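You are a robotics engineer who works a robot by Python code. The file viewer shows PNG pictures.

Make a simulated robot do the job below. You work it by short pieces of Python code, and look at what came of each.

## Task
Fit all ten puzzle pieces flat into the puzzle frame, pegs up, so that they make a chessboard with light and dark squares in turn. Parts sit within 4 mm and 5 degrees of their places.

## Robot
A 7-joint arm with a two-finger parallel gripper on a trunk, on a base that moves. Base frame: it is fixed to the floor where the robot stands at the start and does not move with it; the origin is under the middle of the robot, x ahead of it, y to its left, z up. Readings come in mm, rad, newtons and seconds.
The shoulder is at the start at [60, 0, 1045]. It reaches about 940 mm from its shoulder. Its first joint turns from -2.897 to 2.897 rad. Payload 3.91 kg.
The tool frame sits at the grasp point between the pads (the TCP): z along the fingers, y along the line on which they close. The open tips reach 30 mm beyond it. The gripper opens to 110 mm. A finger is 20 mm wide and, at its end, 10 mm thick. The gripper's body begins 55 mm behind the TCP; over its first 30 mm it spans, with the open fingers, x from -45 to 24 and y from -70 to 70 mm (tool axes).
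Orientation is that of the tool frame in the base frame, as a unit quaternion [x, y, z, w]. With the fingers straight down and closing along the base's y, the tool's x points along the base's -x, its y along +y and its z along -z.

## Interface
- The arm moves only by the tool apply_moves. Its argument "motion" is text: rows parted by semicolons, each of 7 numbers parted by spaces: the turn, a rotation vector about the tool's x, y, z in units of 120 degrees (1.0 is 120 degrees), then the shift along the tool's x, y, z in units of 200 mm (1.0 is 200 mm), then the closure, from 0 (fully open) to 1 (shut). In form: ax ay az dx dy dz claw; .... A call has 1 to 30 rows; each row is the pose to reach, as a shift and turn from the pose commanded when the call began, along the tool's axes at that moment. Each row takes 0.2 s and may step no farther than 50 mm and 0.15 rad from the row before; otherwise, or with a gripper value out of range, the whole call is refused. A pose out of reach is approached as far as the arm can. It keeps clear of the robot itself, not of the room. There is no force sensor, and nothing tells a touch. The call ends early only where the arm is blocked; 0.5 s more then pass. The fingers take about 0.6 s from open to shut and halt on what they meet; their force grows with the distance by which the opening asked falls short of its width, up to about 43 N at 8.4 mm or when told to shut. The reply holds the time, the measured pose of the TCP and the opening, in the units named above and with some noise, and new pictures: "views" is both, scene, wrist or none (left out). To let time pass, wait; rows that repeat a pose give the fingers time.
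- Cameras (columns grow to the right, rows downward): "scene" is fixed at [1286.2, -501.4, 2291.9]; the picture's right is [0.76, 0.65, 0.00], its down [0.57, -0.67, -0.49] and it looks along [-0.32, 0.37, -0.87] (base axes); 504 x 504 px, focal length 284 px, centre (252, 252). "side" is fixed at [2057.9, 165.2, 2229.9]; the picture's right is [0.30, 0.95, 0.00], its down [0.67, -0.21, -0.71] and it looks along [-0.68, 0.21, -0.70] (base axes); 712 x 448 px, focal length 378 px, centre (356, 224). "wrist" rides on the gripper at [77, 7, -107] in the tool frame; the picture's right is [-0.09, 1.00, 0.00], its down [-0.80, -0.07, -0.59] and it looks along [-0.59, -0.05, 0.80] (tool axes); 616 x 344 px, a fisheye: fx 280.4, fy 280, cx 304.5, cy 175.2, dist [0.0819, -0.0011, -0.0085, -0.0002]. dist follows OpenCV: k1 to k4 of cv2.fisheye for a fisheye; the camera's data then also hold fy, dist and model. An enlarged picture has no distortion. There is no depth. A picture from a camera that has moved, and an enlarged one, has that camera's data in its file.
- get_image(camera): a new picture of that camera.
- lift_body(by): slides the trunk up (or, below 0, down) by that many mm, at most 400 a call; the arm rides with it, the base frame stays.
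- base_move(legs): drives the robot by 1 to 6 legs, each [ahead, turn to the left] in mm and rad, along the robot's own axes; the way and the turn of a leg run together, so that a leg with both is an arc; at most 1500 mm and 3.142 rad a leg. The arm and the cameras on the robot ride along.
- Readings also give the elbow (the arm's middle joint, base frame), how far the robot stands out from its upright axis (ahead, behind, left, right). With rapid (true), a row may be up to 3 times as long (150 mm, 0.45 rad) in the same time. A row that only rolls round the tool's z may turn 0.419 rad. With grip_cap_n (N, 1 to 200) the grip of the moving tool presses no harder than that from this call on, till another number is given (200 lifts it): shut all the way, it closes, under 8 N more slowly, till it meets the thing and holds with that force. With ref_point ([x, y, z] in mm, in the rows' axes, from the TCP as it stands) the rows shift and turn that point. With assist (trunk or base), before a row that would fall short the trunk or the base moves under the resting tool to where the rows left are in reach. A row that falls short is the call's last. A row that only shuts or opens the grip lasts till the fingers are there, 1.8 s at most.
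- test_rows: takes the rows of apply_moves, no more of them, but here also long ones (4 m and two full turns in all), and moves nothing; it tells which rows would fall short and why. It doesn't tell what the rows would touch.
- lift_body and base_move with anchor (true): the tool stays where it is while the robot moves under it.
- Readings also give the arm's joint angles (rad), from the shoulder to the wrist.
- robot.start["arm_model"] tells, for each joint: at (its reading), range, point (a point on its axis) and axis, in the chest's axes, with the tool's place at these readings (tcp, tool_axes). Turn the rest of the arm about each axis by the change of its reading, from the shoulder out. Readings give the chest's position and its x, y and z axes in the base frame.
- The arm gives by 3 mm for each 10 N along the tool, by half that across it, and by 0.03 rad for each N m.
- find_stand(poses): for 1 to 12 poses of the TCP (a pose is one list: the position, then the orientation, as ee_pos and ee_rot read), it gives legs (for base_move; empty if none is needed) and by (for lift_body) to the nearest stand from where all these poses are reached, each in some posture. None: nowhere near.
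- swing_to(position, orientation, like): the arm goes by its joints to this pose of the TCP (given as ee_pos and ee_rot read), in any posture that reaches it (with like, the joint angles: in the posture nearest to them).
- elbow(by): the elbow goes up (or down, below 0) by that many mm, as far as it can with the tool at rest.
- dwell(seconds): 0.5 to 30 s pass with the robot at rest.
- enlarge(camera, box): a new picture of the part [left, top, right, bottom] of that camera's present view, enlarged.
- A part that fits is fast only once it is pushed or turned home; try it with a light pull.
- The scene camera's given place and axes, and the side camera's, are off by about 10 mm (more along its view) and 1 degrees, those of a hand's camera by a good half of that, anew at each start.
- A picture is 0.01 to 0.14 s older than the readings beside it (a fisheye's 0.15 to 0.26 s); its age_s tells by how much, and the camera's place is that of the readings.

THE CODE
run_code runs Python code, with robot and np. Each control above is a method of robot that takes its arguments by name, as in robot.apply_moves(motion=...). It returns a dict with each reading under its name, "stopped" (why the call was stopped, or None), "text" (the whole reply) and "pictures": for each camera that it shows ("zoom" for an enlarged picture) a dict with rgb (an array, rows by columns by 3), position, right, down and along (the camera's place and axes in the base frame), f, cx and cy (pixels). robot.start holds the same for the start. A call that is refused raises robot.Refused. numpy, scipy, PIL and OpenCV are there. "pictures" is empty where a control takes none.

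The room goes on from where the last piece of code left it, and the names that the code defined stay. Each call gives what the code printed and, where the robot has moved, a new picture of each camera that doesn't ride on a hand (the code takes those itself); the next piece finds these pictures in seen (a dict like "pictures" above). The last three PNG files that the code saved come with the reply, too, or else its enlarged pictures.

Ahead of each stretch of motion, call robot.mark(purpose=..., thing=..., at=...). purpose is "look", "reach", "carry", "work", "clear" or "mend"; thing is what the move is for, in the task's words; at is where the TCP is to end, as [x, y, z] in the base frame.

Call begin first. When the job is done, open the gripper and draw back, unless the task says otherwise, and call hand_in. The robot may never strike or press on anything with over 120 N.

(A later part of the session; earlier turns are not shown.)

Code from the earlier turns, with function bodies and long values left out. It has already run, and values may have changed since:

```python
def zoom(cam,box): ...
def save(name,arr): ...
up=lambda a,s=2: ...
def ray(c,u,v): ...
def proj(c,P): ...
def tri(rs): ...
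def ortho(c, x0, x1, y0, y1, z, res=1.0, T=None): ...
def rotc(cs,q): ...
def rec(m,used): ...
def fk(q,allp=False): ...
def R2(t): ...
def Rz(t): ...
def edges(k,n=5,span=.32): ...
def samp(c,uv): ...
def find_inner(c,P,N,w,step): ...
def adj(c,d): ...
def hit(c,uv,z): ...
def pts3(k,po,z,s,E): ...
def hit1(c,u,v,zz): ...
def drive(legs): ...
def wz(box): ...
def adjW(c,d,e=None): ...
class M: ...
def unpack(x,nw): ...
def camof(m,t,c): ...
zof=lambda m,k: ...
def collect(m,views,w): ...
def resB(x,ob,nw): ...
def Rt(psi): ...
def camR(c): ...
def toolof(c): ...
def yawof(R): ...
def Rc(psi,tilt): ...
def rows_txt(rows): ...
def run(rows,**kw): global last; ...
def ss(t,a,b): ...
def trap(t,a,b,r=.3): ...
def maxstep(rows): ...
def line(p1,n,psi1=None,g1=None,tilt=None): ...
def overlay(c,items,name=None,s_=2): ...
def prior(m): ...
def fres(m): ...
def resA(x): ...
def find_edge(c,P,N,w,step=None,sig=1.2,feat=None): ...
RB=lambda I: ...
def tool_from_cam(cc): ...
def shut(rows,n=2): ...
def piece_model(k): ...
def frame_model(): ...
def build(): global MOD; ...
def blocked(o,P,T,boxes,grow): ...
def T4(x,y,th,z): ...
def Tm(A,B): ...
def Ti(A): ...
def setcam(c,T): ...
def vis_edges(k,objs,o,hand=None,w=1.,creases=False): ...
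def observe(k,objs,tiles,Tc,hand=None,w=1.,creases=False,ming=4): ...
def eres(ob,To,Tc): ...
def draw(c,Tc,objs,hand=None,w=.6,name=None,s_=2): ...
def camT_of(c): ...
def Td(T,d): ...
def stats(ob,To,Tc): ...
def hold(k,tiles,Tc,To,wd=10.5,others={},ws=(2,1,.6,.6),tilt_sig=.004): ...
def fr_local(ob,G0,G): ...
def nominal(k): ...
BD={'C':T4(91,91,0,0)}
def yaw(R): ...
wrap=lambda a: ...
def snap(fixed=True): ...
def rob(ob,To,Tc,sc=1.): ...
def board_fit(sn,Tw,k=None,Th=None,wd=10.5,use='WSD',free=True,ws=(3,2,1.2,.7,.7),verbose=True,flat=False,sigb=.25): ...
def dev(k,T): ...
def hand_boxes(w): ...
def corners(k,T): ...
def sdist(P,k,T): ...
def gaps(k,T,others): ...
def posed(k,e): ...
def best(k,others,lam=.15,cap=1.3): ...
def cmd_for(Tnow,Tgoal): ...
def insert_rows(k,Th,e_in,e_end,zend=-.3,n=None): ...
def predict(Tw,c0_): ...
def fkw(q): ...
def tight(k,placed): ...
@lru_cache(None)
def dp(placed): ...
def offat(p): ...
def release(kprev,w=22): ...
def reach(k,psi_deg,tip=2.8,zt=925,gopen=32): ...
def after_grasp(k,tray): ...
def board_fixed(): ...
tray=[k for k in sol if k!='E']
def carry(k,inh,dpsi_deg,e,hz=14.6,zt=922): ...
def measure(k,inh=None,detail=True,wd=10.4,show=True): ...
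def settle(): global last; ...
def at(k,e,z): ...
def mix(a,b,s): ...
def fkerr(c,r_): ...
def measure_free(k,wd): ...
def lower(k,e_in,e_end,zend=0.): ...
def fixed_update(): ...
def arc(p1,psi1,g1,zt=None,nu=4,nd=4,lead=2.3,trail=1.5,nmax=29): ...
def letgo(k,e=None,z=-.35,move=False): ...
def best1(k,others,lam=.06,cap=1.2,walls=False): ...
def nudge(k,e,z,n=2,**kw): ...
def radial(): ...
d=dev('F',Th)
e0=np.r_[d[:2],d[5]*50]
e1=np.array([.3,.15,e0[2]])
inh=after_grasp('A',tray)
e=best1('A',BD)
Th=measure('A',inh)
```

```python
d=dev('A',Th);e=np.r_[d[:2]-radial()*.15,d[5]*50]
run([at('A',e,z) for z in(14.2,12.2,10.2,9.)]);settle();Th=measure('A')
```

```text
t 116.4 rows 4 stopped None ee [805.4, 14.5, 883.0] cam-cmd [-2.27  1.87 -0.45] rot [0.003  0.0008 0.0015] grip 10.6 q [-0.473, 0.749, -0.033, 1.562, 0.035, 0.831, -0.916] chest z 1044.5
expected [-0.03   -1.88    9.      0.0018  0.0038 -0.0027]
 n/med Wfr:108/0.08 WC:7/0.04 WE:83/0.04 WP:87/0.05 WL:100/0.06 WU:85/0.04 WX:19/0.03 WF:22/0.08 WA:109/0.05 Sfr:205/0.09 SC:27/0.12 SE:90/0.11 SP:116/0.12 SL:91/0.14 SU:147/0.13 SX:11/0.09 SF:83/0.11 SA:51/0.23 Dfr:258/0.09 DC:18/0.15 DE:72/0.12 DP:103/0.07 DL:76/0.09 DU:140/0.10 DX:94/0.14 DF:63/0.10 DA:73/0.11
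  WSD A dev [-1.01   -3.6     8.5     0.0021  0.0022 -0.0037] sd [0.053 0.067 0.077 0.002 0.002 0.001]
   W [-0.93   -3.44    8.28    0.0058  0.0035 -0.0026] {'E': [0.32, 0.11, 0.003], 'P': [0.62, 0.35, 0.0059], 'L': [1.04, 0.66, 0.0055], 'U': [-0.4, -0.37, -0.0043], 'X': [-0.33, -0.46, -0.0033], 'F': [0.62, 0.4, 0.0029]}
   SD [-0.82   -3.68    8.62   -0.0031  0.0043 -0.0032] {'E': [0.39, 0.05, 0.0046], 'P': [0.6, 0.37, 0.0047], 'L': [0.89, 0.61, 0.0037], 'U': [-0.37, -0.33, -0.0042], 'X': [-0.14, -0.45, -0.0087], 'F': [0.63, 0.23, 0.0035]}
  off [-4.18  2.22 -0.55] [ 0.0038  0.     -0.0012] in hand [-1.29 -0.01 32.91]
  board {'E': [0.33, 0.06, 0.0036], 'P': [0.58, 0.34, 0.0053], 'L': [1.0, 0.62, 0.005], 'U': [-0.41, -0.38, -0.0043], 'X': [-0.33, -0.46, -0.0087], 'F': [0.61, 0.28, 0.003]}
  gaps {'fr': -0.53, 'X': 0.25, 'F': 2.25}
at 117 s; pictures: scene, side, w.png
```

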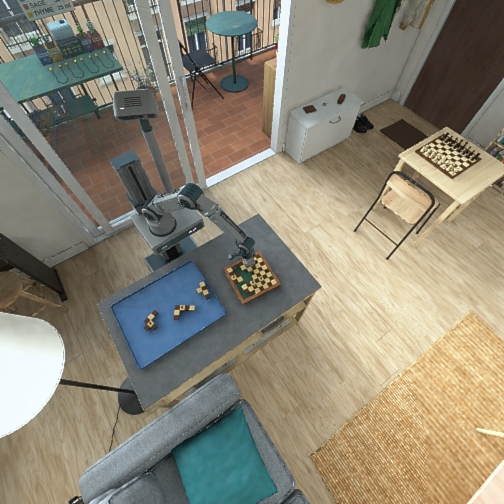

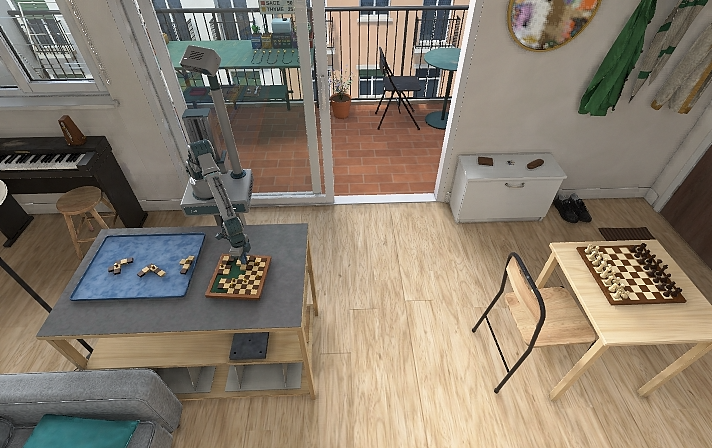

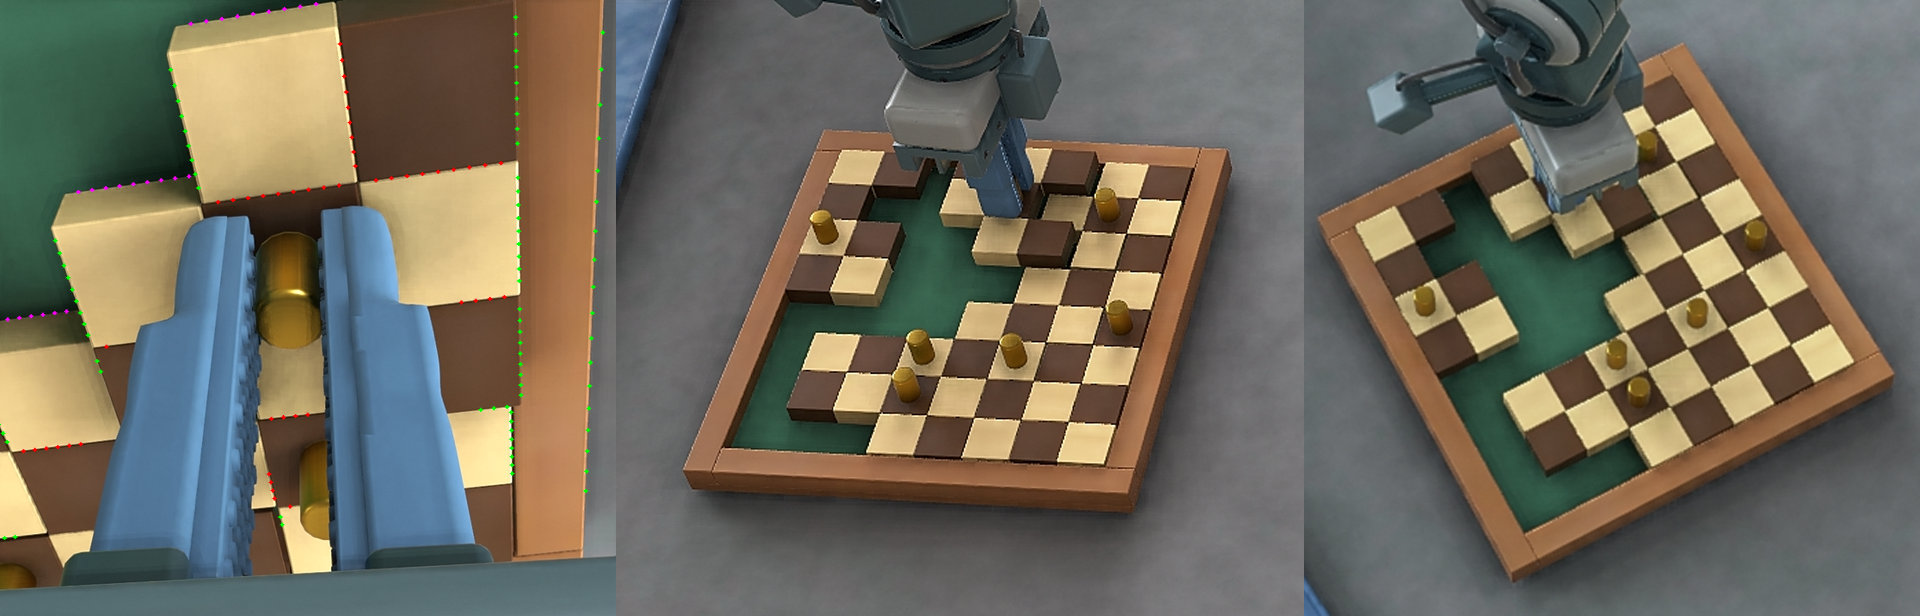

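```python
d=dev('A',Th);e0=np.r_[d[:2],d[5]*50];e1=np.array([-.1,.6,-.1])
run([at('A',[a,b,-.12],z) for a,b,z in((-.3,-2.9,8.2),(-.1,-1.8,6.3),(-.1,-.6,3.5),(-.1,.3,1.),(-.1,.55,0))]);settle();Th=measure('A')
```

```text
t 118.2 rows 5 stopped None ee [809.5, 17.9, 875.1] cam-cmd [-0.91  2.07 -0.32] rot [0.0016 0.0026 0.0001] grip 10.6 q [-0.476, 0.771, -0.031, 1.546, 0.033, 0.824, -0.911] chest z 1044.5
expected [-0.1     0.55    0.      0.0021  0.0022 -0.0024]
 n/med Wfr:95/0.07 WC:6/0.03 WE:73/0.06 WP:95/0.05 WL:109/0.05 WU:82/0.05 WX:17/0.04 WF:23/0.08 WA:94/0.05 Sfr:206/0.10 SC:27/0.13 SE:90/0.12 SP:116/0.13 SL:91/0.12 SU:147/0.13 SX:7/0.11 SF:83/0.12 SA:51/0.22 Dfr:256/0.11 DC:18/0.14 DE:72/0.13 DP:103/0.07 DL:76/0.10 DU:136/0.10 DX:97/0.13 DF:63/0.10 DA:55/0.09
  WSD A dev [ 0.42    1.21    0.19    0.0023  0.0006 -0.0011] sd [0.05  0.068 0.08  0.003 0.002 0.001]
   W [ 0.41    1.24    0.26    0.0042  0.0011 -0.0006] {'E': [0.31, 0.01, 0.0048], 'P': [0.6, 0.35, 0.0062], 'L': [1.02, 0.63, 0.0055], 'U': [-0.4, -0.42, -0.0037], 'X': [-0.16, -0.41, -0.0066], 'F': [0.58, 0.38, 0.0023]}
   SD [ 0.77    1.18    0.41   -0.0045  0.0051 -0.0023] {'E': [0.35, 0.03, 0.0047], 'P': [0.58, 0.34, 0.0049], 'L': [0.88, 0.57, 0.0041], 'U': [-0.36, -0.39, -0.004], 'X': [-0.04, 0.53, -0.005], 'F': [0.58, 0.19, 0.0033]}
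  off [-3.38  2.69 -0.52] [ 0.0035 -0.0008 -0.0015] in hand [-1.22  0.07 32.74]
  board {'E': [0.3, -0.01, 0.0048], 'P': [0.56, 0.32, 0.0056], 'L': [0.96, 0.59, 0.0051], 'U': [-0.43, -0.43, -0.0038], 'X': [-0.12, 0.55, -0.0046], 'F': [0.55, 0.24, 0.0026]}
  gaps {'fr': 1.0, 'X': -0.31, 'F': 0.83}
at 119 s; pictures: scene, side, w.png
```

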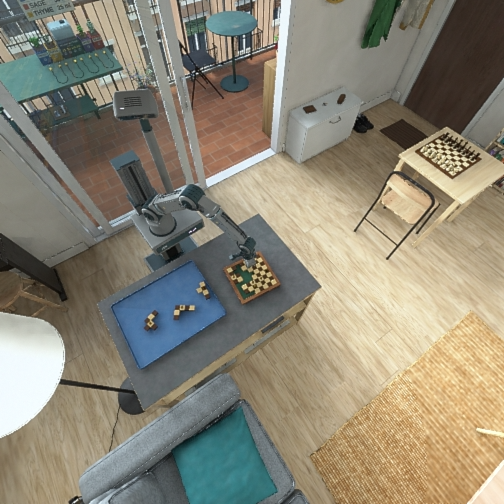

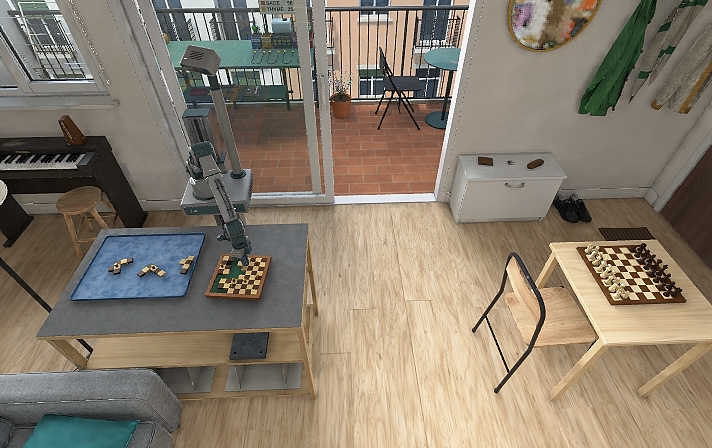

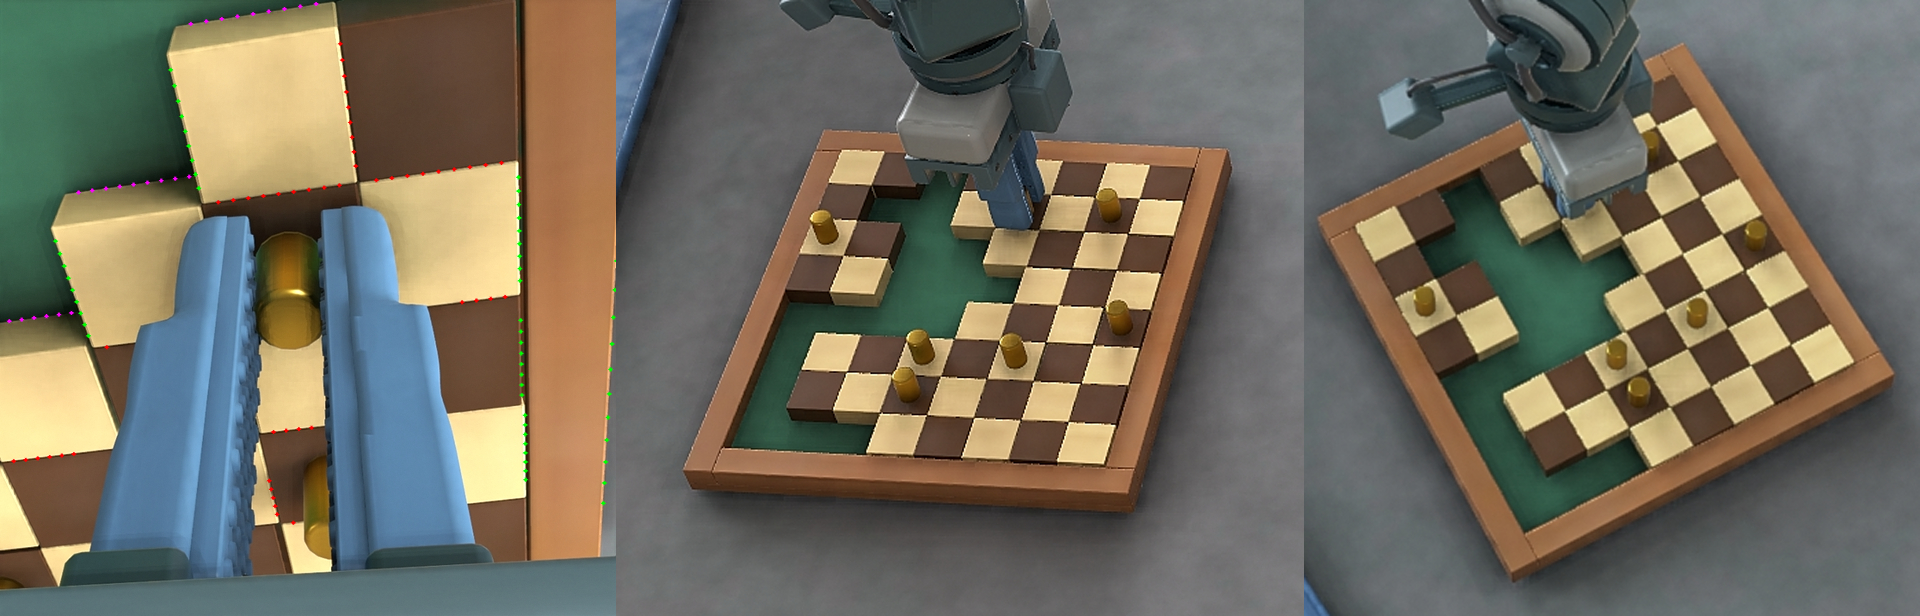

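```python
letgo('A',[-.25,1.0,-.05],z=-.3,move=True)
r=reach('Z',-75,tip=2.5);settle()
inh=after_grasp('Z',tray);snf=fixed_update()
e=best1('Z',BD,lam=.03,cap=1.6);print(e,gaps('Z',posed('Z',e),BD))
```

```text
t 120.0 rows 4 stopped None ee [808.6, 18.0, 874.2] cam-cmd [-0.81  1.43 -0.86] rot [ 0.0028  0.0004 -0.0007] grip 21.6 q [-0.476, 0.771, -0.031, 1.552, 0.033, 0.819, -0.909] chest z 1044.5
29 every row is in reach
t 126.6 rows 30 stopped None ee [637.9, -560.1, 869.1] cam-cmd [-0.48  1.5   0.78] rot [ 0.0053 -0.0013  0.0042] grip 10.6 q [0.253, 0.89, -0.607, 1.511, 0.592, 0.93, 0.049] chest z 1044.4
{'Z': (92, 0.08), 'V': (37, 0.06)} in hand [-0.58  0.1  33.08] moved [-0.88 -1.06] -0.0092 off [-1.24  1.98 -0.31] [ 0.0034 -0.0015  0.0045]
 n/med Sfr:234/0.08 SC:27/0.12 SE:90/0.11 SP:116/0.13 SL:91/0.14 SU:147/0.12 SX:90/0.08 SF:83/0.11 SA:129/0.12 Dfr:289/0.10 DC:18/0.17 DE:72/0.13 DP:103/0.08 DL:76/0.10 DU:174/0.11 DX:97/0.12 DF:63/0.11 DA:118/0.12
  E was [ 0.3    -0.01    0.0048] now [0.38   0.05   0.0047]
  P was [0.56   0.32   0.0056] now [0.57   0.36   0.0045]
  L was [0.96   0.59   0.0051] now [0.85   0.6    0.0036]
  U was [-0.43   -0.43   -0.0038] now [-0.38   -0.32   -0.0039]
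  X was [-0.12    0.55   -0.0046] now [-0.03    0.71   -0.0014]
  F was [0.55   0.24   0.0026] now [0.6    0.23   0.0027]
  A was [-0.25   1.    -0.001] now [ 0.14    0.74   -0.0013]
[ 0.4019 -0.477  -0.0361] {'fr': np.float64(26.115087555403093), 'E': np.float64(1.1883107361558136), 'L': np.float64(0.9208961906505309), 'U': np.float64(1.2457391086266636), 'F': np.float64(1.2383500409287436), 'A': np.float64(0.9173333245826782)}
at 127 s; pictures: scene, side, w.png
```

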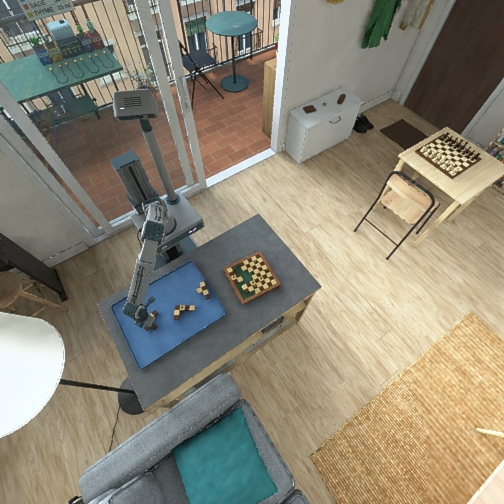

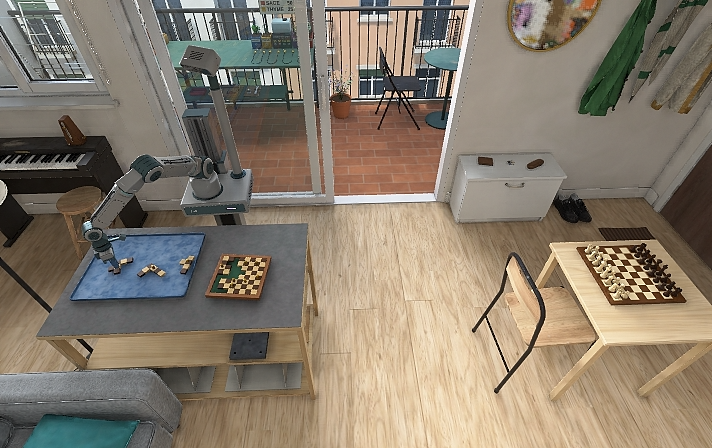

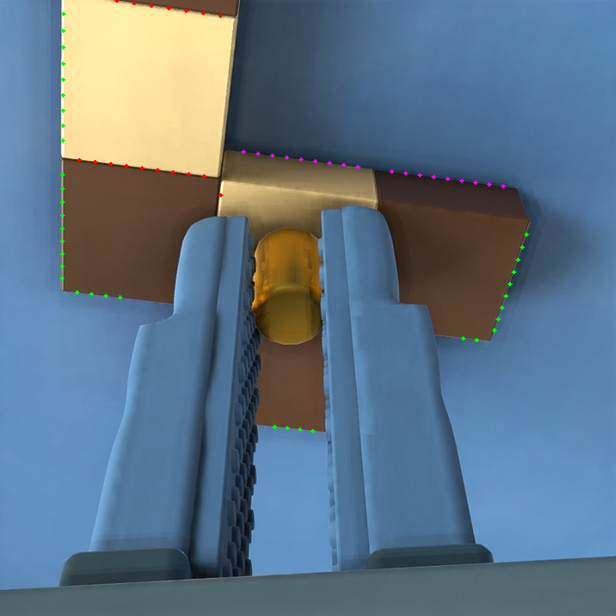

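```python
YOFF=[.001]
r=carry('Z',inh,156,np.array([.45,-1.8,0]),hz=15.);settle();Th=measure('Z',inh)
```

```text
29 82.0 every row is in reach
t 133.4 rows 29 stopped None ee [846.9, -27.3, 889.9] cam-cmd [-3.29  3.23 -0.53] rot [ 0.0011 -0.0035 -0.0011] grip 10.6 q [-0.347, 0.808, 0.031, 1.422, -0.028, 0.909, -1.253] chest z 1044.9
expected [ 0.46   -1.78   14.99    0.0033 -0.0016  0.    ]
 n/med Wfr:104/0.07 WC:25/0.07 WE:82/0.05 WP:103/0.06 WL:53/0.04 WU:149/0.06 WX:3/0.02 WF:15/0.06 WA:84/0.10 WZ:92/0.04 Sfr:190/0.08 SC:27/0.11 SE:77/0.11 SP:116/0.13 SL:69/0.09 SU:121/0.18 SF:49/0.11 SZ:74/0.15 Dfr:253/0.11 DC:18/0.16 DE:72/0.13 DP:103/0.07 DL:76/0.12 DU:28/0.21 DX:97/0.11 DF:63/0.10 DA:62/0.13 DZ:103/0.11
  WSD Z dev [-0.62   -2.37   15.17    0.0081 -0.0014 -0.0007] sd [0.056 0.054 0.068 0.002 0.002 0.001]
   W [-0.62   -2.35   15.12    0.0091 -0.0002 -0.0004] {'E': [0.33, 0.12, 0.0037], 'P': [0.59, 0.35, 0.0059], 'L': [0.96, 0.63, 0.0054], 'U': [-0.53, -0.41, -0.0038], 'X': [-0.04, 0.71, -0.0015], 'F': [0.61, 0.27, 0.0037], 'A': [-0.07, 0.84, 0.0028]}
   SD [-0.73   -2.5    15.04    0.0017 -0.0049  0.0053] {'E': [0.38, 0.07, 0.0042], 'P': [0.57, 0.36, 0.0045], 'L': [0.96, 0.62, 0.0037], 'U': [-0.4, -0.31, -0.0023], 'X': [0.07, 0.69, -0.0016], 'F': [0.6, 0.24, 0.0027], 'A': [0.21, 0.74, -0.0007]}
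  off [-4.01  3.56 -0.4 ] [ 0.0034 -0.0032 -0.0015] in hand [-0.46 -0.04 32.93]
  board {'E': [0.34, 0.09, 0.004], 'P': [0.59, 0.35, 0.0056], 'L': [0.97, 0.63, 0.0051], 'U': [-0.49, -0.4, -0.0037], 'X': [0.02, 0.7, -0.0021], 'F': [0.61, 0.25, 0.0035], 'A': [0.0, 0.8, 0.0012]}
  gaps {'fr': 24.22, 'E': 3.37, 'L': 2.02, 'U': 0.34, 'F': 3.12, 'A': -0.04}
at 134 s; pictures: scene, side, w.png
```

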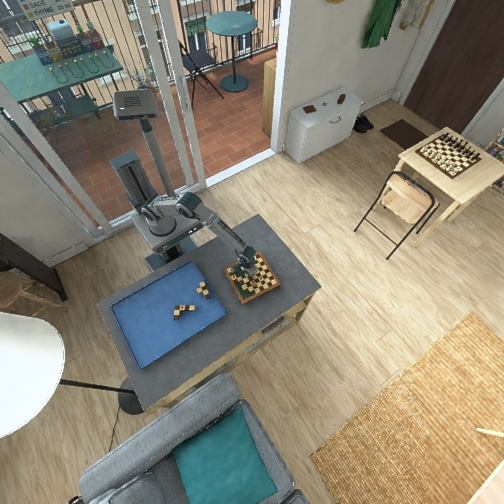

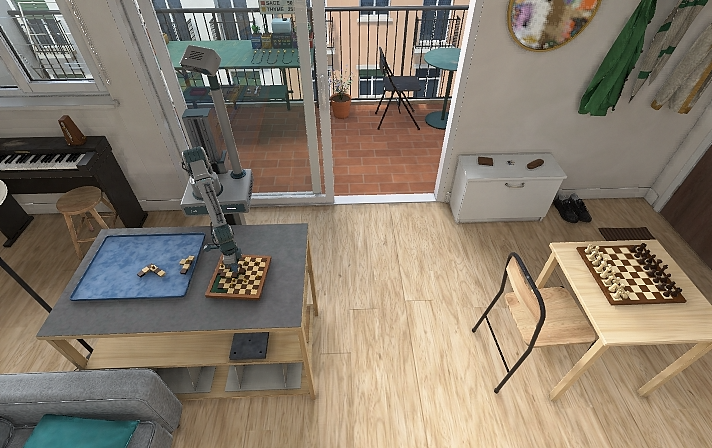

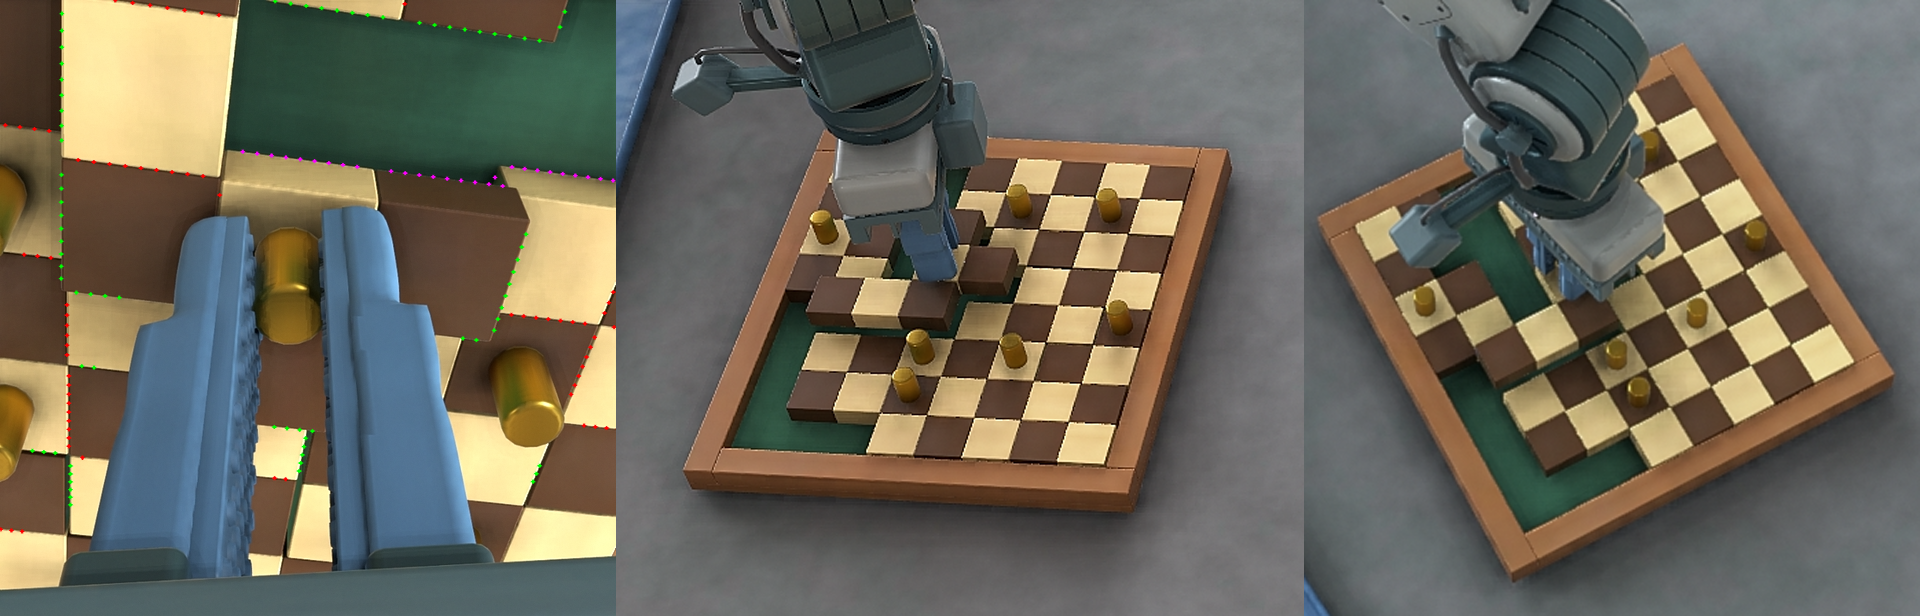

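```python
d=dev('Z',Th);e=np.r_[.25,-1.8,d[5]*50]
run([at('Z',mix(np.r_[d[:2],e[2]],e,s),z) for s,z in((.7,14.3),(1,12.7),(1,10.6),(1,9.))]);settle();Th=measure('Z')
```

```text
t 135.0 rows 4 stopped None ee [848.1, -26.1, 883.2] cam-cmd [-1.04  4.31  0.32] rot [-0.0001 -0.0015  0.0003] grip 10.6 q [-0.349, 0.822, 0.033, 1.417, -0.03, 0.901, -1.25] chest z 1044.9
expected [ 0.25   -1.8     9.      0.0081 -0.0014 -0.0007]
 n/med Wfr:101/0.06 WC:22/0.06 WE:78/0.04 WP:103/0.07 WL:56/0.05 WU:149/0.07 WX:4/0.02 WF:8/0.03 WA:84/0.08 WZ:92/0.04 Sfr:189/0.09 SC:27/0.11 SE:76/0.11 SP:116/0.13 SL:57/0.11 SU:122/0.18 SX:2/0.18 SF:49/0.11 SZ:48/0.24 Dfr:253/0.11 DC:18/0.16 DE:72/0.13 DP:103/0.08 DL:68/0.09 DU:30/0.16 DX:97/0.11 DF:63/0.11 DA:53/0.13 DZ:55/0.12
  WSD Z dev [ 0.44   -1.07    8.42    0.0079 -0.0008 -0.0001] sd [0.058 0.056 0.072 0.002 0.003 0.001]
   W [ 0.43   -1.03    8.39    0.0084  0.0003  0.0004] {'E': [0.31, 0.18, 0.0035], 'P': [0.59, 0.37, 0.0064], 'L': [0.94, 0.65, 0.006], 'U': [-0.52, -0.41, -0.0035], 'X': [-0.04, 0.7, -0.0026], 'F': [0.63, 0.29, 0.0033], 'A': [-0.03, 0.83, 0.0017]}
   SD [ 0.23   -1.31    8.18    0.0006 -0.0077  0.0086] {'E': [0.37, 0.07, 0.0039], 'P': [0.58, 0.35, 0.0047], 'L': [0.93, 0.6, 0.0039], 'U': [-0.41, -0.35, -0.0022], 'X': [0.07, 0.7, -0.0017], 'F': [0.6, 0.26, 0.0029], 'A': [0.18, 0.75, -0.0002]}
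  off [-3.59  4.17 -0.92] [ 0.0036 -0.0031 -0.0014] in hand [-0.46 -0.05 32.98]
  board {'E': [0.33, 0.11, 0.0037], 'P': [0.59, 0.35, 0.0059], 'L': [0.95, 0.62, 0.0056], 'U': [-0.48, -0.42, -0.0035], 'X': [0.01, 0.71, -0.0022], 'F': [0.62, 0.27, 0.0036], 'A': [0.03, 0.79, 0.0007]}
  gaps {'fr': 25.54, 'E': 1.78, 'L': 0.94, 'U': 1.42, 'F': 1.85, 'A': 1.02}
at 136 s; pictures: scene, side, w.png
```

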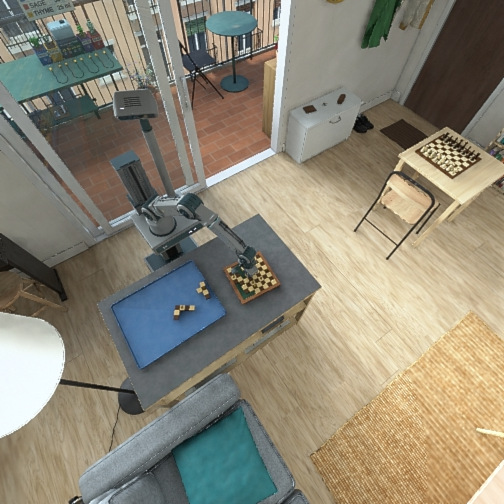

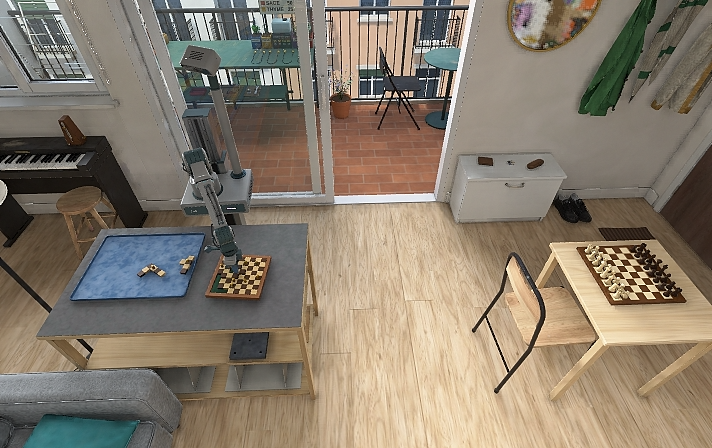

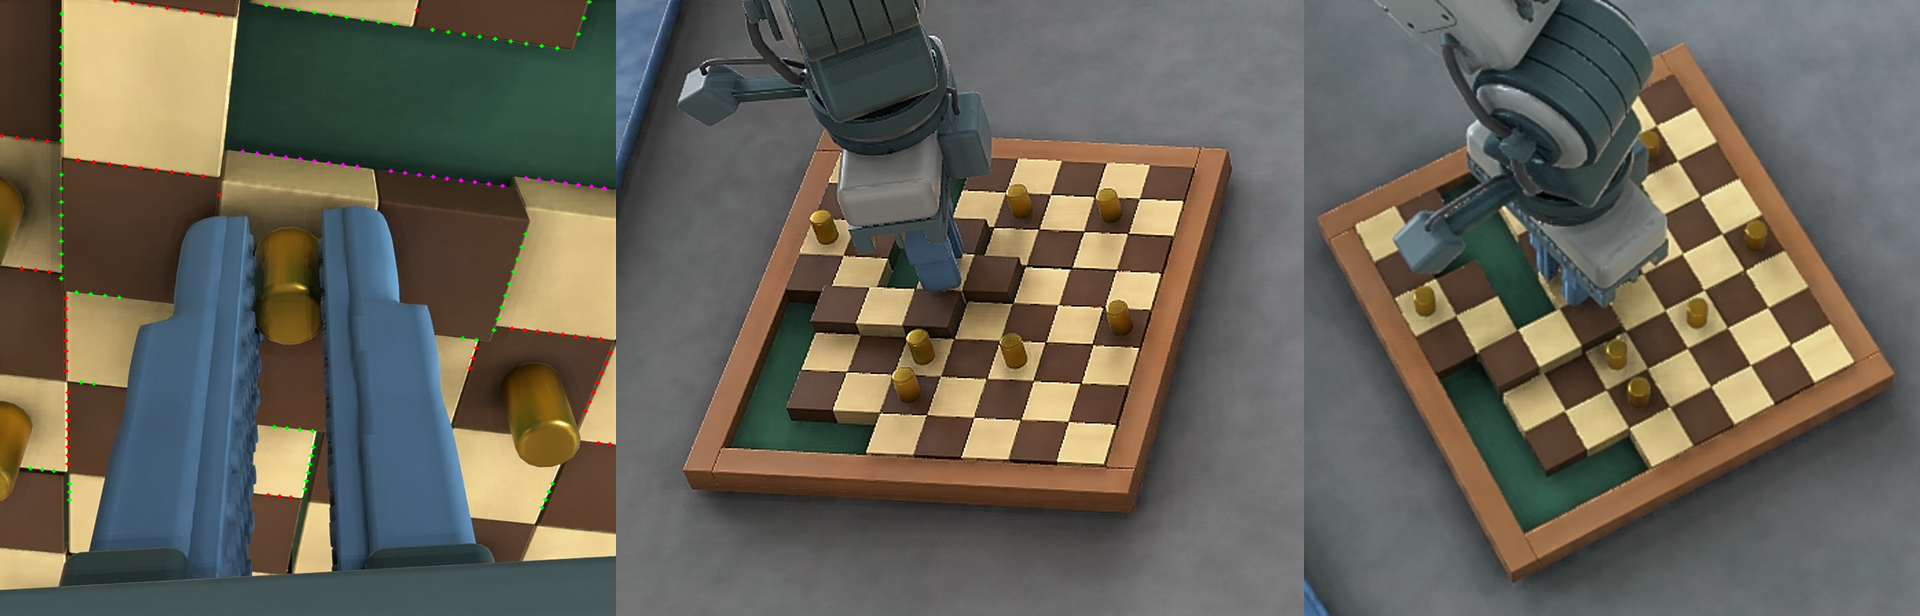

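```python
run([at('Z',[a,b,0],z) for a,b,z in((.35,-.8,6.6),(.3,0,3.6),(.25,.8,1.1),(.2,1.05,0))]);settle();Th=measure('Z')
```

```text
t 136.6 rows 4 stopped None ee [849.0, -24.7, 874.9] cam-cmd [-1.04  2.43  0.45] rot [-0.0013 -0.0014  0.0008] grip 10.6 q [-0.351, 0.838, 0.033, 1.414, -0.031, 0.89, -1.248] chest z 1044.9
expected [ 0.2     1.05    0.      0.0079 -0.0008  0.    ]
 n/med Wfr:99/0.07 WC:14/0.07 WE:66/0.05 WP:102/0.06 WL:57/0.05 WU:149/0.07 WX:1/0.04 WF:7/0.03 WA:83/0.09 WZ:55/0.05 Sfr:188/0.09 SC:27/0.11 SE:72/0.09 SP:116/0.13 SL:48/0.10 SU:126/0.18 SF:50/0.11 SZ:39/0.26 Dfr:253/0.10 DC:18/0.15 DE:72/0.12 DP:103/0.08 DL:68/0.10 DU:32/0.15 DX:97/0.11 DF:63/0.10 DA:44/0.14 DZ:37/0.15
  WSD Z dev [0.8    0.34   0.41   0.0093 0.0013 0.0011] sd [0.087 0.087 0.166 0.004 0.006 0.003]
   W [0.85   0.37   0.3    0.0109 0.0034 0.002 ] {'E': [0.34, 0.12, 0.0033], 'P': [0.6, 0.33, 0.0061], 'L': [0.93, 0.56, 0.0062], 'U': [-0.53, -0.43, -0.0036], 'X': [-0.03, 0.71, -0.0026], 'F': [0.62, 0.29, 0.0034], 'A': [-0.02, 0.8, 0.0018]}
   SD [ 0.49    0.3     0.08    0.0032 -0.0009  0.0021] {'E': [0.36, 0.08, 0.0038], 'P': [0.57, 0.35, 0.0046], 'L': [0.92, 0.58, 0.0044], 'U': [-0.39, -0.34, -0.003], 'X': [0.05, 0.69, -0.002], 'F': [0.59, 0.26, 0.003], 'A': [0.17, 0.74, -0.0004]}
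  off [-3.14  3.33 -0.71] [ 0.0026 -0.0029 -0.0017] in hand [-0.43  0.09 32.78]
  board {'E': [0.34, 0.08, 0.0037], 'P': [0.59, 0.34, 0.0058], 'L': [0.93, 0.58, 0.0058], 'U': [-0.5, -0.41, -0.0035], 'X': [0.03, 0.68, -0.0023], 'F': [0.62, 0.27, 0.0034], 'A': [0.03, 0.77, 0.0006]}
  gaps {'fr': 26.97, 'E': 0.35, 'L': 0.5, 'U': 1.85, 'F': 0.45, 'A': 1.11}
at 137 s; pictures: scene, side, w.png
```

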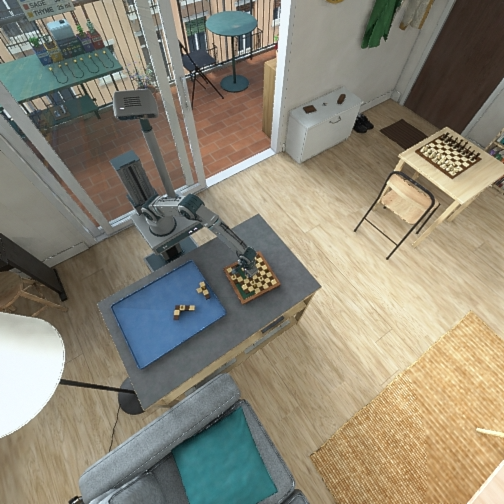

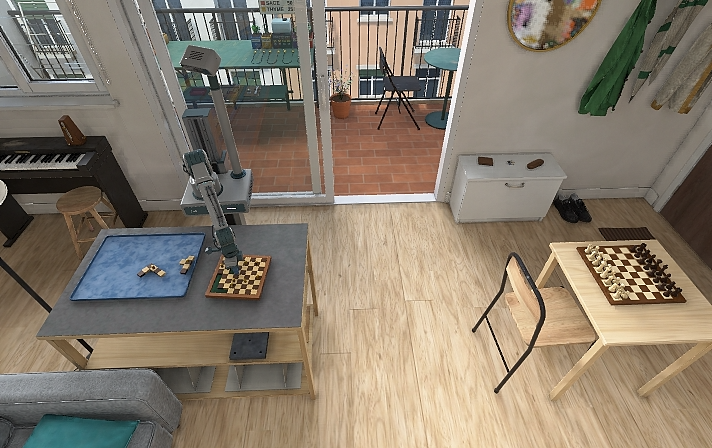

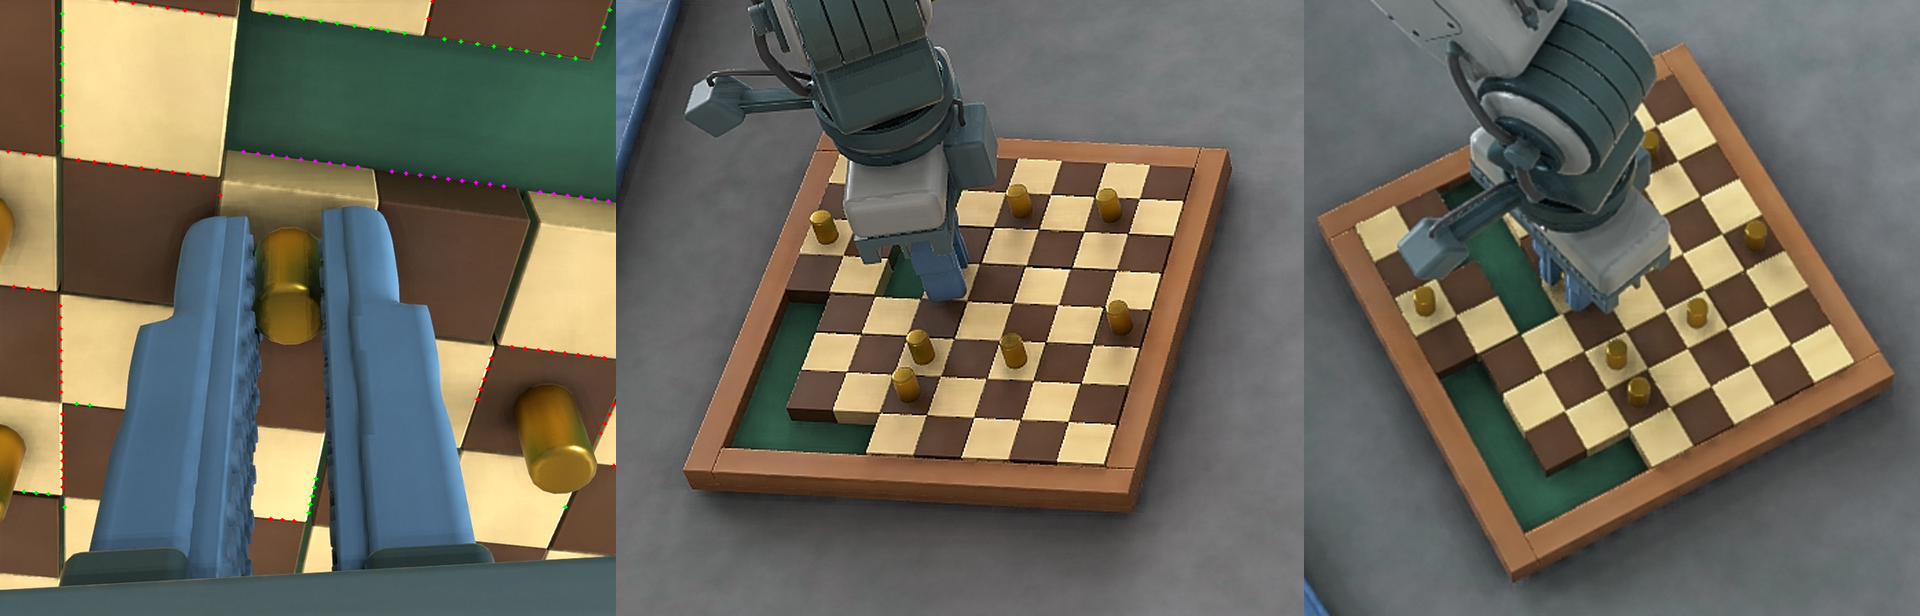

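```python
letgo('Z',[.45,.75,.05],z=-.3,move=True)
r=reach('Y',62,tip=2.5);settle()
inh=after_grasp('Y',tray);snf=fixed_update()
e=best1('Y',BD,lam=.02,cap=1.6);print(e,gaps('Y',posed('Y',e),BD))
```

```text
t 138.5 rows 4 stopped None ee [848.7, -25.4, 873.8] cam-cmd [-1.59  2.23 -0.67] rot [-0.0028 -0.     -0.0006] grip 20.8 q [-0.353, 0.84, 0.031, 1.412, -0.031, 0.89, -1.246] chest z 1044.9
14 every row is in reach
t 142.2 rows 15 stopped None ee [709.6, -242.4, 867.0] cam-cmd [-0.6   1.5   0.04] rot [ 0.0031 -0.0009  0.0053] grip 10.4 q [0.01, 0.592, -0.047, 1.948, 0.054, 0.604, -1.393] chest z 1044.2
{'Y': (95, 0.04), 'V': (38, 0.04)} in hand [-1.16  0.03 31.91] moved [0.38 0.04] 0.0022 off [-2.08  2.09 -0.94] [ 0.0025 -0.0018  0.0051]
 n/med Sfr:234/0.10 SC:27/0.14 SE:90/0.10 SP:116/0.11 SL:74/0.08 SU:138/0.11 SX:90/0.07 SF:76/0.10 SA:101/0.11 SZ:73/0.15 Dfr:289/0.10 DC:18/0.14 DE:72/0.11 DP:103/0.07 DL:68/0.08 DU:160/0.12 DX:97/0.11 DF:63/0.10 DA:103/0.12 DZ:66/0.11
  E was [0.34   0.08   0.0037] now [0.38   0.02   0.0045]
  P was [0.59   0.34   0.0058] now [0.57   0.34   0.0045]
  L was [0.93   0.58   0.0058] now [0.94  0.59  0.003]
  U was [-0.5    -0.41   -0.0035] now [-0.4    -0.33   -0.0036]
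  X was [ 0.03    0.68   -0.0023] now [-0.02    0.7    -0.0013]
  F was [0.62   0.27   0.0034] now [0.62  0.23  0.002]
  A was [0.03   0.77   0.0006] now [ 0.11    0.74   -0.0005]
  Z was [0.45  0.75  0.001] now [0.82   0.33   0.0018]
[-0.2136  0.0024 -0.1793] {'fr': np.float64(0.3612082354498938), 'U': np.float64(0.6396410957226593), 'A': np.float64(1.2616179586201728), 'Z': np.float64(0.946216846865326)}
at 143 s; pictures: scene, side, w.png
```

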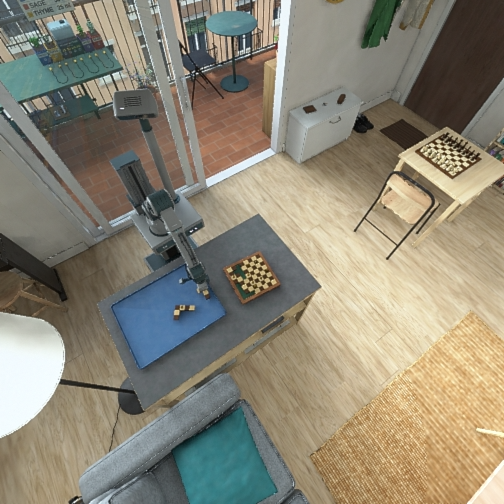

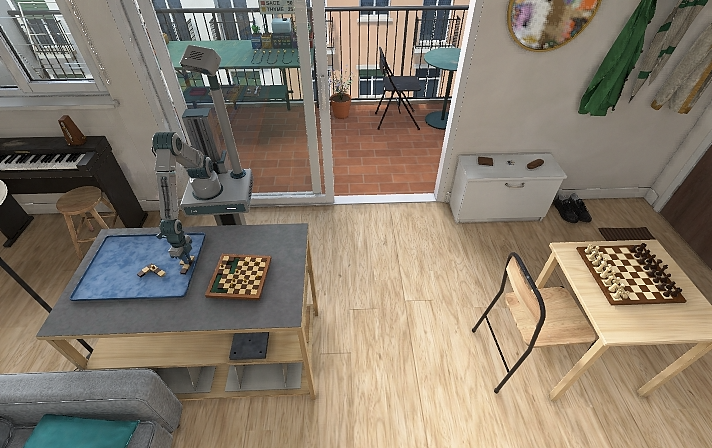

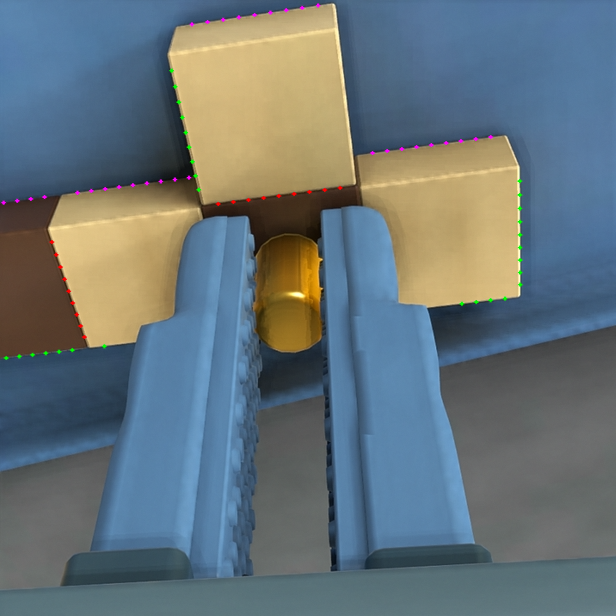

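```python
r=carry('Y',inh,3,np.array([-.1,.1,-.15]),hz=15.);settle();Th=measure('Y',inh)
```

```text
13 65.2 every row is in reach
t 145.6 rows 13 stopped None ee [790.3, -30.2, 888.9] cam-cmd [-0.33  2.67 -0.39] rot [-0.0049  0.0014 -0.0013] grip 10.4 q [-0.394, 0.689, -0.021, 1.667, 0.016, 0.787, -0.979] chest z 1044.3
expected [-0.09    0.12   14.99   -0.003   0.0006 -0.003 ]
 n/med Wfr:95/0.08 WE:8/0.06 WP:93/0.05 WL:64/0.06 WU:121/0.07 WX:5/0.01 WA:21/0.03 WZ:37/0.05 WY:95/0.04 Sfr:200/0.10 SC:27/0.13 SE:90/0.10 SP:116/0.13 SL:74/0.11 SU:85/0.13 SX:74/0.09 SF:76/0.11 SA:2/0.09 SZ:57/0.22 SY:55/0.18 Dfr:258/0.11 DC:18/0.14 DE:72/0.12 DP:103/0.08 DL:68/0.09 DU:71/0.12 DX:97/0.13 DF:63/0.10 DA:101/0.13 DZ:60/0.11 DY:77/0.13
  WSD Y dev [-0.14    0.18   14.94   -0.0013  0.0017 -0.0053] sd [0.057 0.07  0.084 0.004 0.002 0.001]
   W [-0.23    0.24   14.82   -0.0003  0.0005 -0.0056] {'E': [0.17, 0.02, 0.0039], 'P': [0.57, 0.31, 0.0056], 'L': [0.85, 0.58, 0.0054], 'U': [-0.61, -0.35, -0.0045], 'X': [-0.07, 0.7, -0.0019], 'F': [0.62, 0.23, 0.002], 'A': [-0.02, 0.66, 0.001], 'Z': [0.81, 0.29, 0.0026]}
   SD [-0.1     0.1    14.83   -0.0054  0.0017 -0.0045] {'E': [0.37, 0.05, 0.0044], 'P': [0.58, 0.35, 0.0045], 'L': [0.95, 0.59, 0.0031], 'U': [-0.41, -0.35, -0.0044], 'X': [-0.02, 0.7, -0.001], 'F': [0.61, 0.24, 0.0026], 'A': [0.2, 0.71, -0.0002], 'Z': [0.87, 0.36, 0.0008]}
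  off [-2.78  3.61 -0.43] [-0.0016 -0.0008 -0.0037] in hand [-1.05 -0.   31.77]
  board {'E': [0.31, 0.04, 0.004], 'P': [0.57, 0.31, 0.0053], 'L': [0.92, 0.59, 0.0044], 'U': [-0.52, -0.35, -0.0046], 'X': [-0.04, 0.71, -0.0011], 'F': [0.59, 0.24, 0.0023], 'A': [0.04, 0.71, 0.0005], 'Z': [0.89, 0.32, 0.0019]}
  gaps {'fr': 0.41, 'U': 0.51, 'A': 0.95, 'Z': 0.78}
at 146 s; pictures: scene, side, w.png
```

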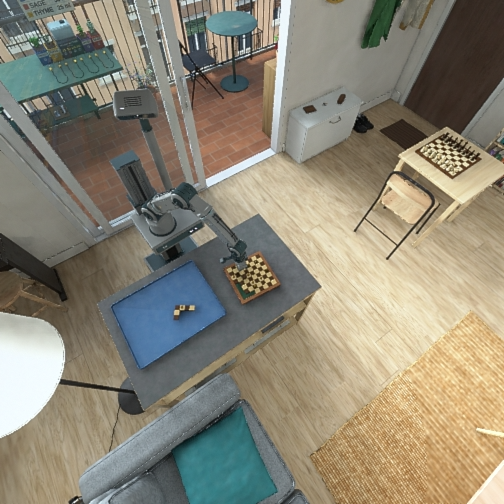

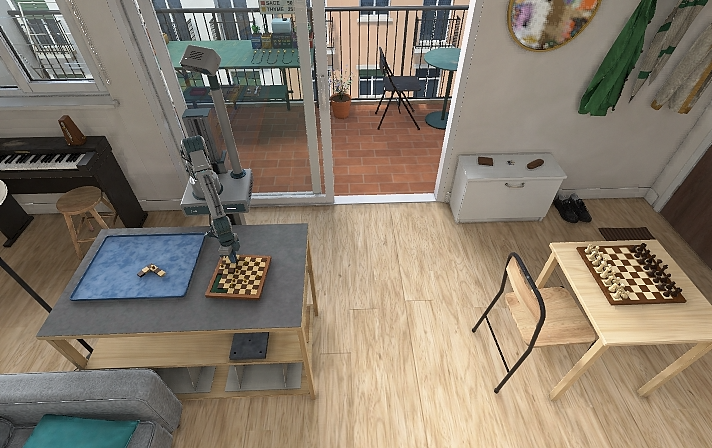

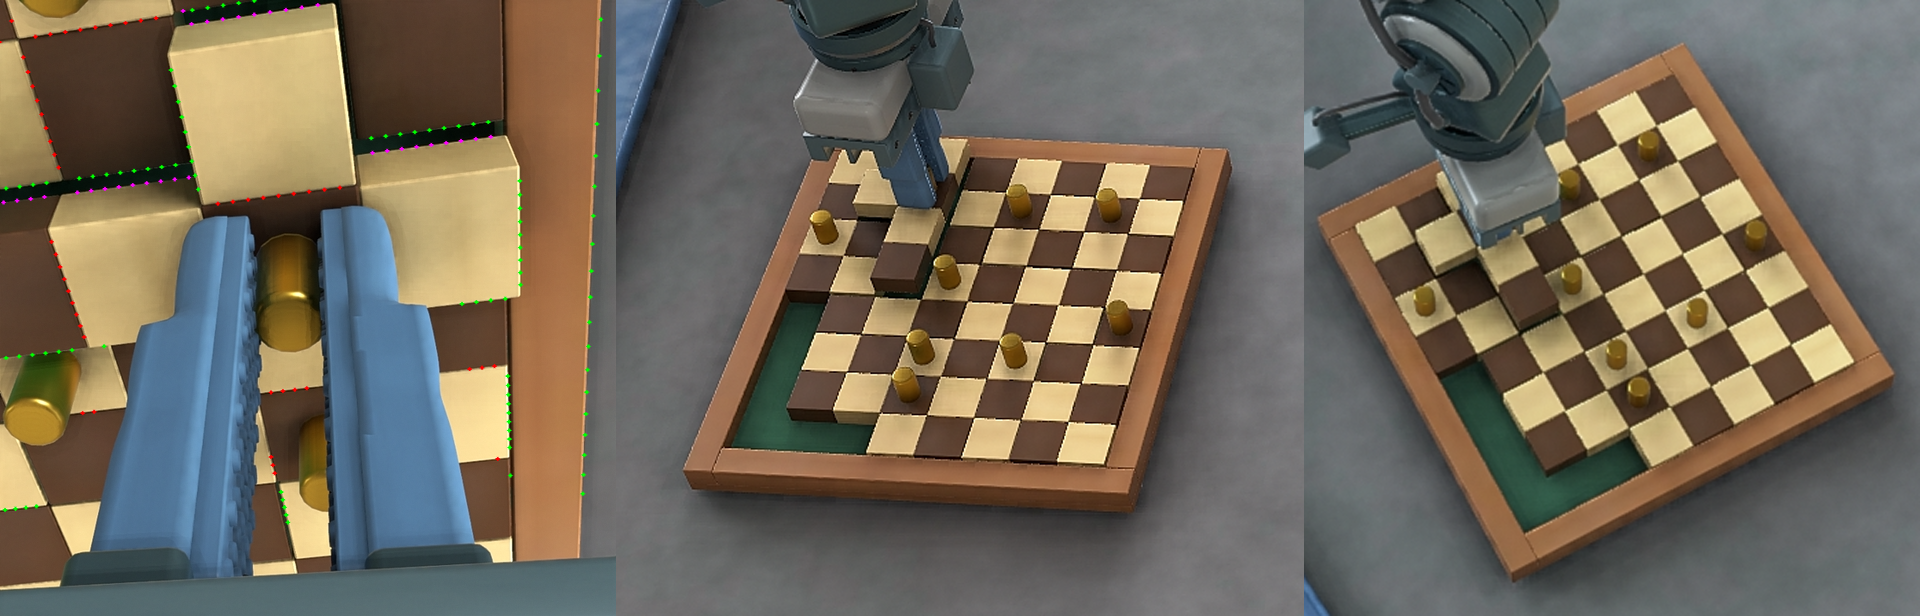

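```python
d=dev('Y',Th);e=np.r_[-.1,.25,d[5]*50]
run([at('Y',e,z) for z in(13.2,11.,9.3)]);settle();Th=measure('Y')
```

```text
t 147.0 rows 3 stopped None ee [789.0, -30.6, 882.4] cam-cmd [-1.57  3.13  0.08] rot [-0.0035  0.0028  0.0004] grip 10.4 q [-0.394, 0.698, -0.021, 1.67, 0.016, 0.775, -0.979] chest z 1044.3
expected [-0.1     0.25    9.3    -0.0013  0.0017 -0.0053]
 n/med Wfr:93/0.08 WP:89/0.04 WL:63/0.06 WU:95/0.07 WX:2/0.02 WA:19/0.04 WZ:40/0.06 WY:59/0.03 Sfr:199/0.08 SC:27/0.13 SE:90/0.09 SP:116/0.14 SL:74/0.11 SU:85/0.14 SX:72/0.08 SF:76/0.11 SA:3/0.12 SZ:57/0.24 SY:26/0.21 Dfr:257/0.10 DC:18/0.14 DE:72/0.11 DP:103/0.08 DL:68/0.09 DU:62/0.11 DX:97/0.12 DF:63/0.11 DA:94/0.13 DZ:60/0.12 DY:31/0.12
  WSD Y dev [-0.41   -0.34    9.47   -0.0027  0.0026 -0.0042] sd [0.059 0.087 0.108 0.004 0.002 0.001]
   W [-0.47   -0.35    9.4    -0.0018  0.0019 -0.004 ] {'E': [0.31, 0.04, 0.004], 'P': [0.58, 0.31, 0.006], 'L': [0.88, 0.6, 0.0059], 'U': [-0.61, -0.42, -0.0037], 'X': [-0.07, 0.71, -0.0015], 'F': [0.59, 0.24, 0.0023], 'A': [-0.05, 0.67, 0.0011], 'Z': [0.82, 0.28, 0.0033]}
   SD [-0.18   -0.14    9.83   -0.0053  0.0055 -0.0077] {'E': [0.36, 0.05, 0.0043], 'P': [0.56, 0.35, 0.0046], 'L': [0.94, 0.58, 0.0033], 'U': [-0.42, -0.37, -0.0045], 'X': [-0.04, 0.69, -0.0011], 'F': [0.59, 0.24, 0.0026], 'A': [0.17, 0.74, -0.0005], 'Z': [0.87, 0.36, 0.001]}
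  off [-3.22  3.23 -0.27] [-0.0018 -0.0003 -0.0036] in hand [-0.98  0.02 31.76]
  board {'E': [0.34, 0.04, 0.0043], 'P': [0.57, 0.31, 0.0055], 'L': [0.93, 0.6, 0.0047], 'U': [-0.54, -0.38, -0.004], 'X': [-0.05, 0.69, -0.0008], 'F': [0.58, 0.23, 0.0025], 'A': [0.03, 0.73, -0.0001], 'Z': [0.88, 0.32, 0.0024]}
  gaps {'fr': 0.16, 'U': 0.35, 'A': 1.56, 'Z': 1.27}
at 148 s; pictures: scene, side, w.png
```

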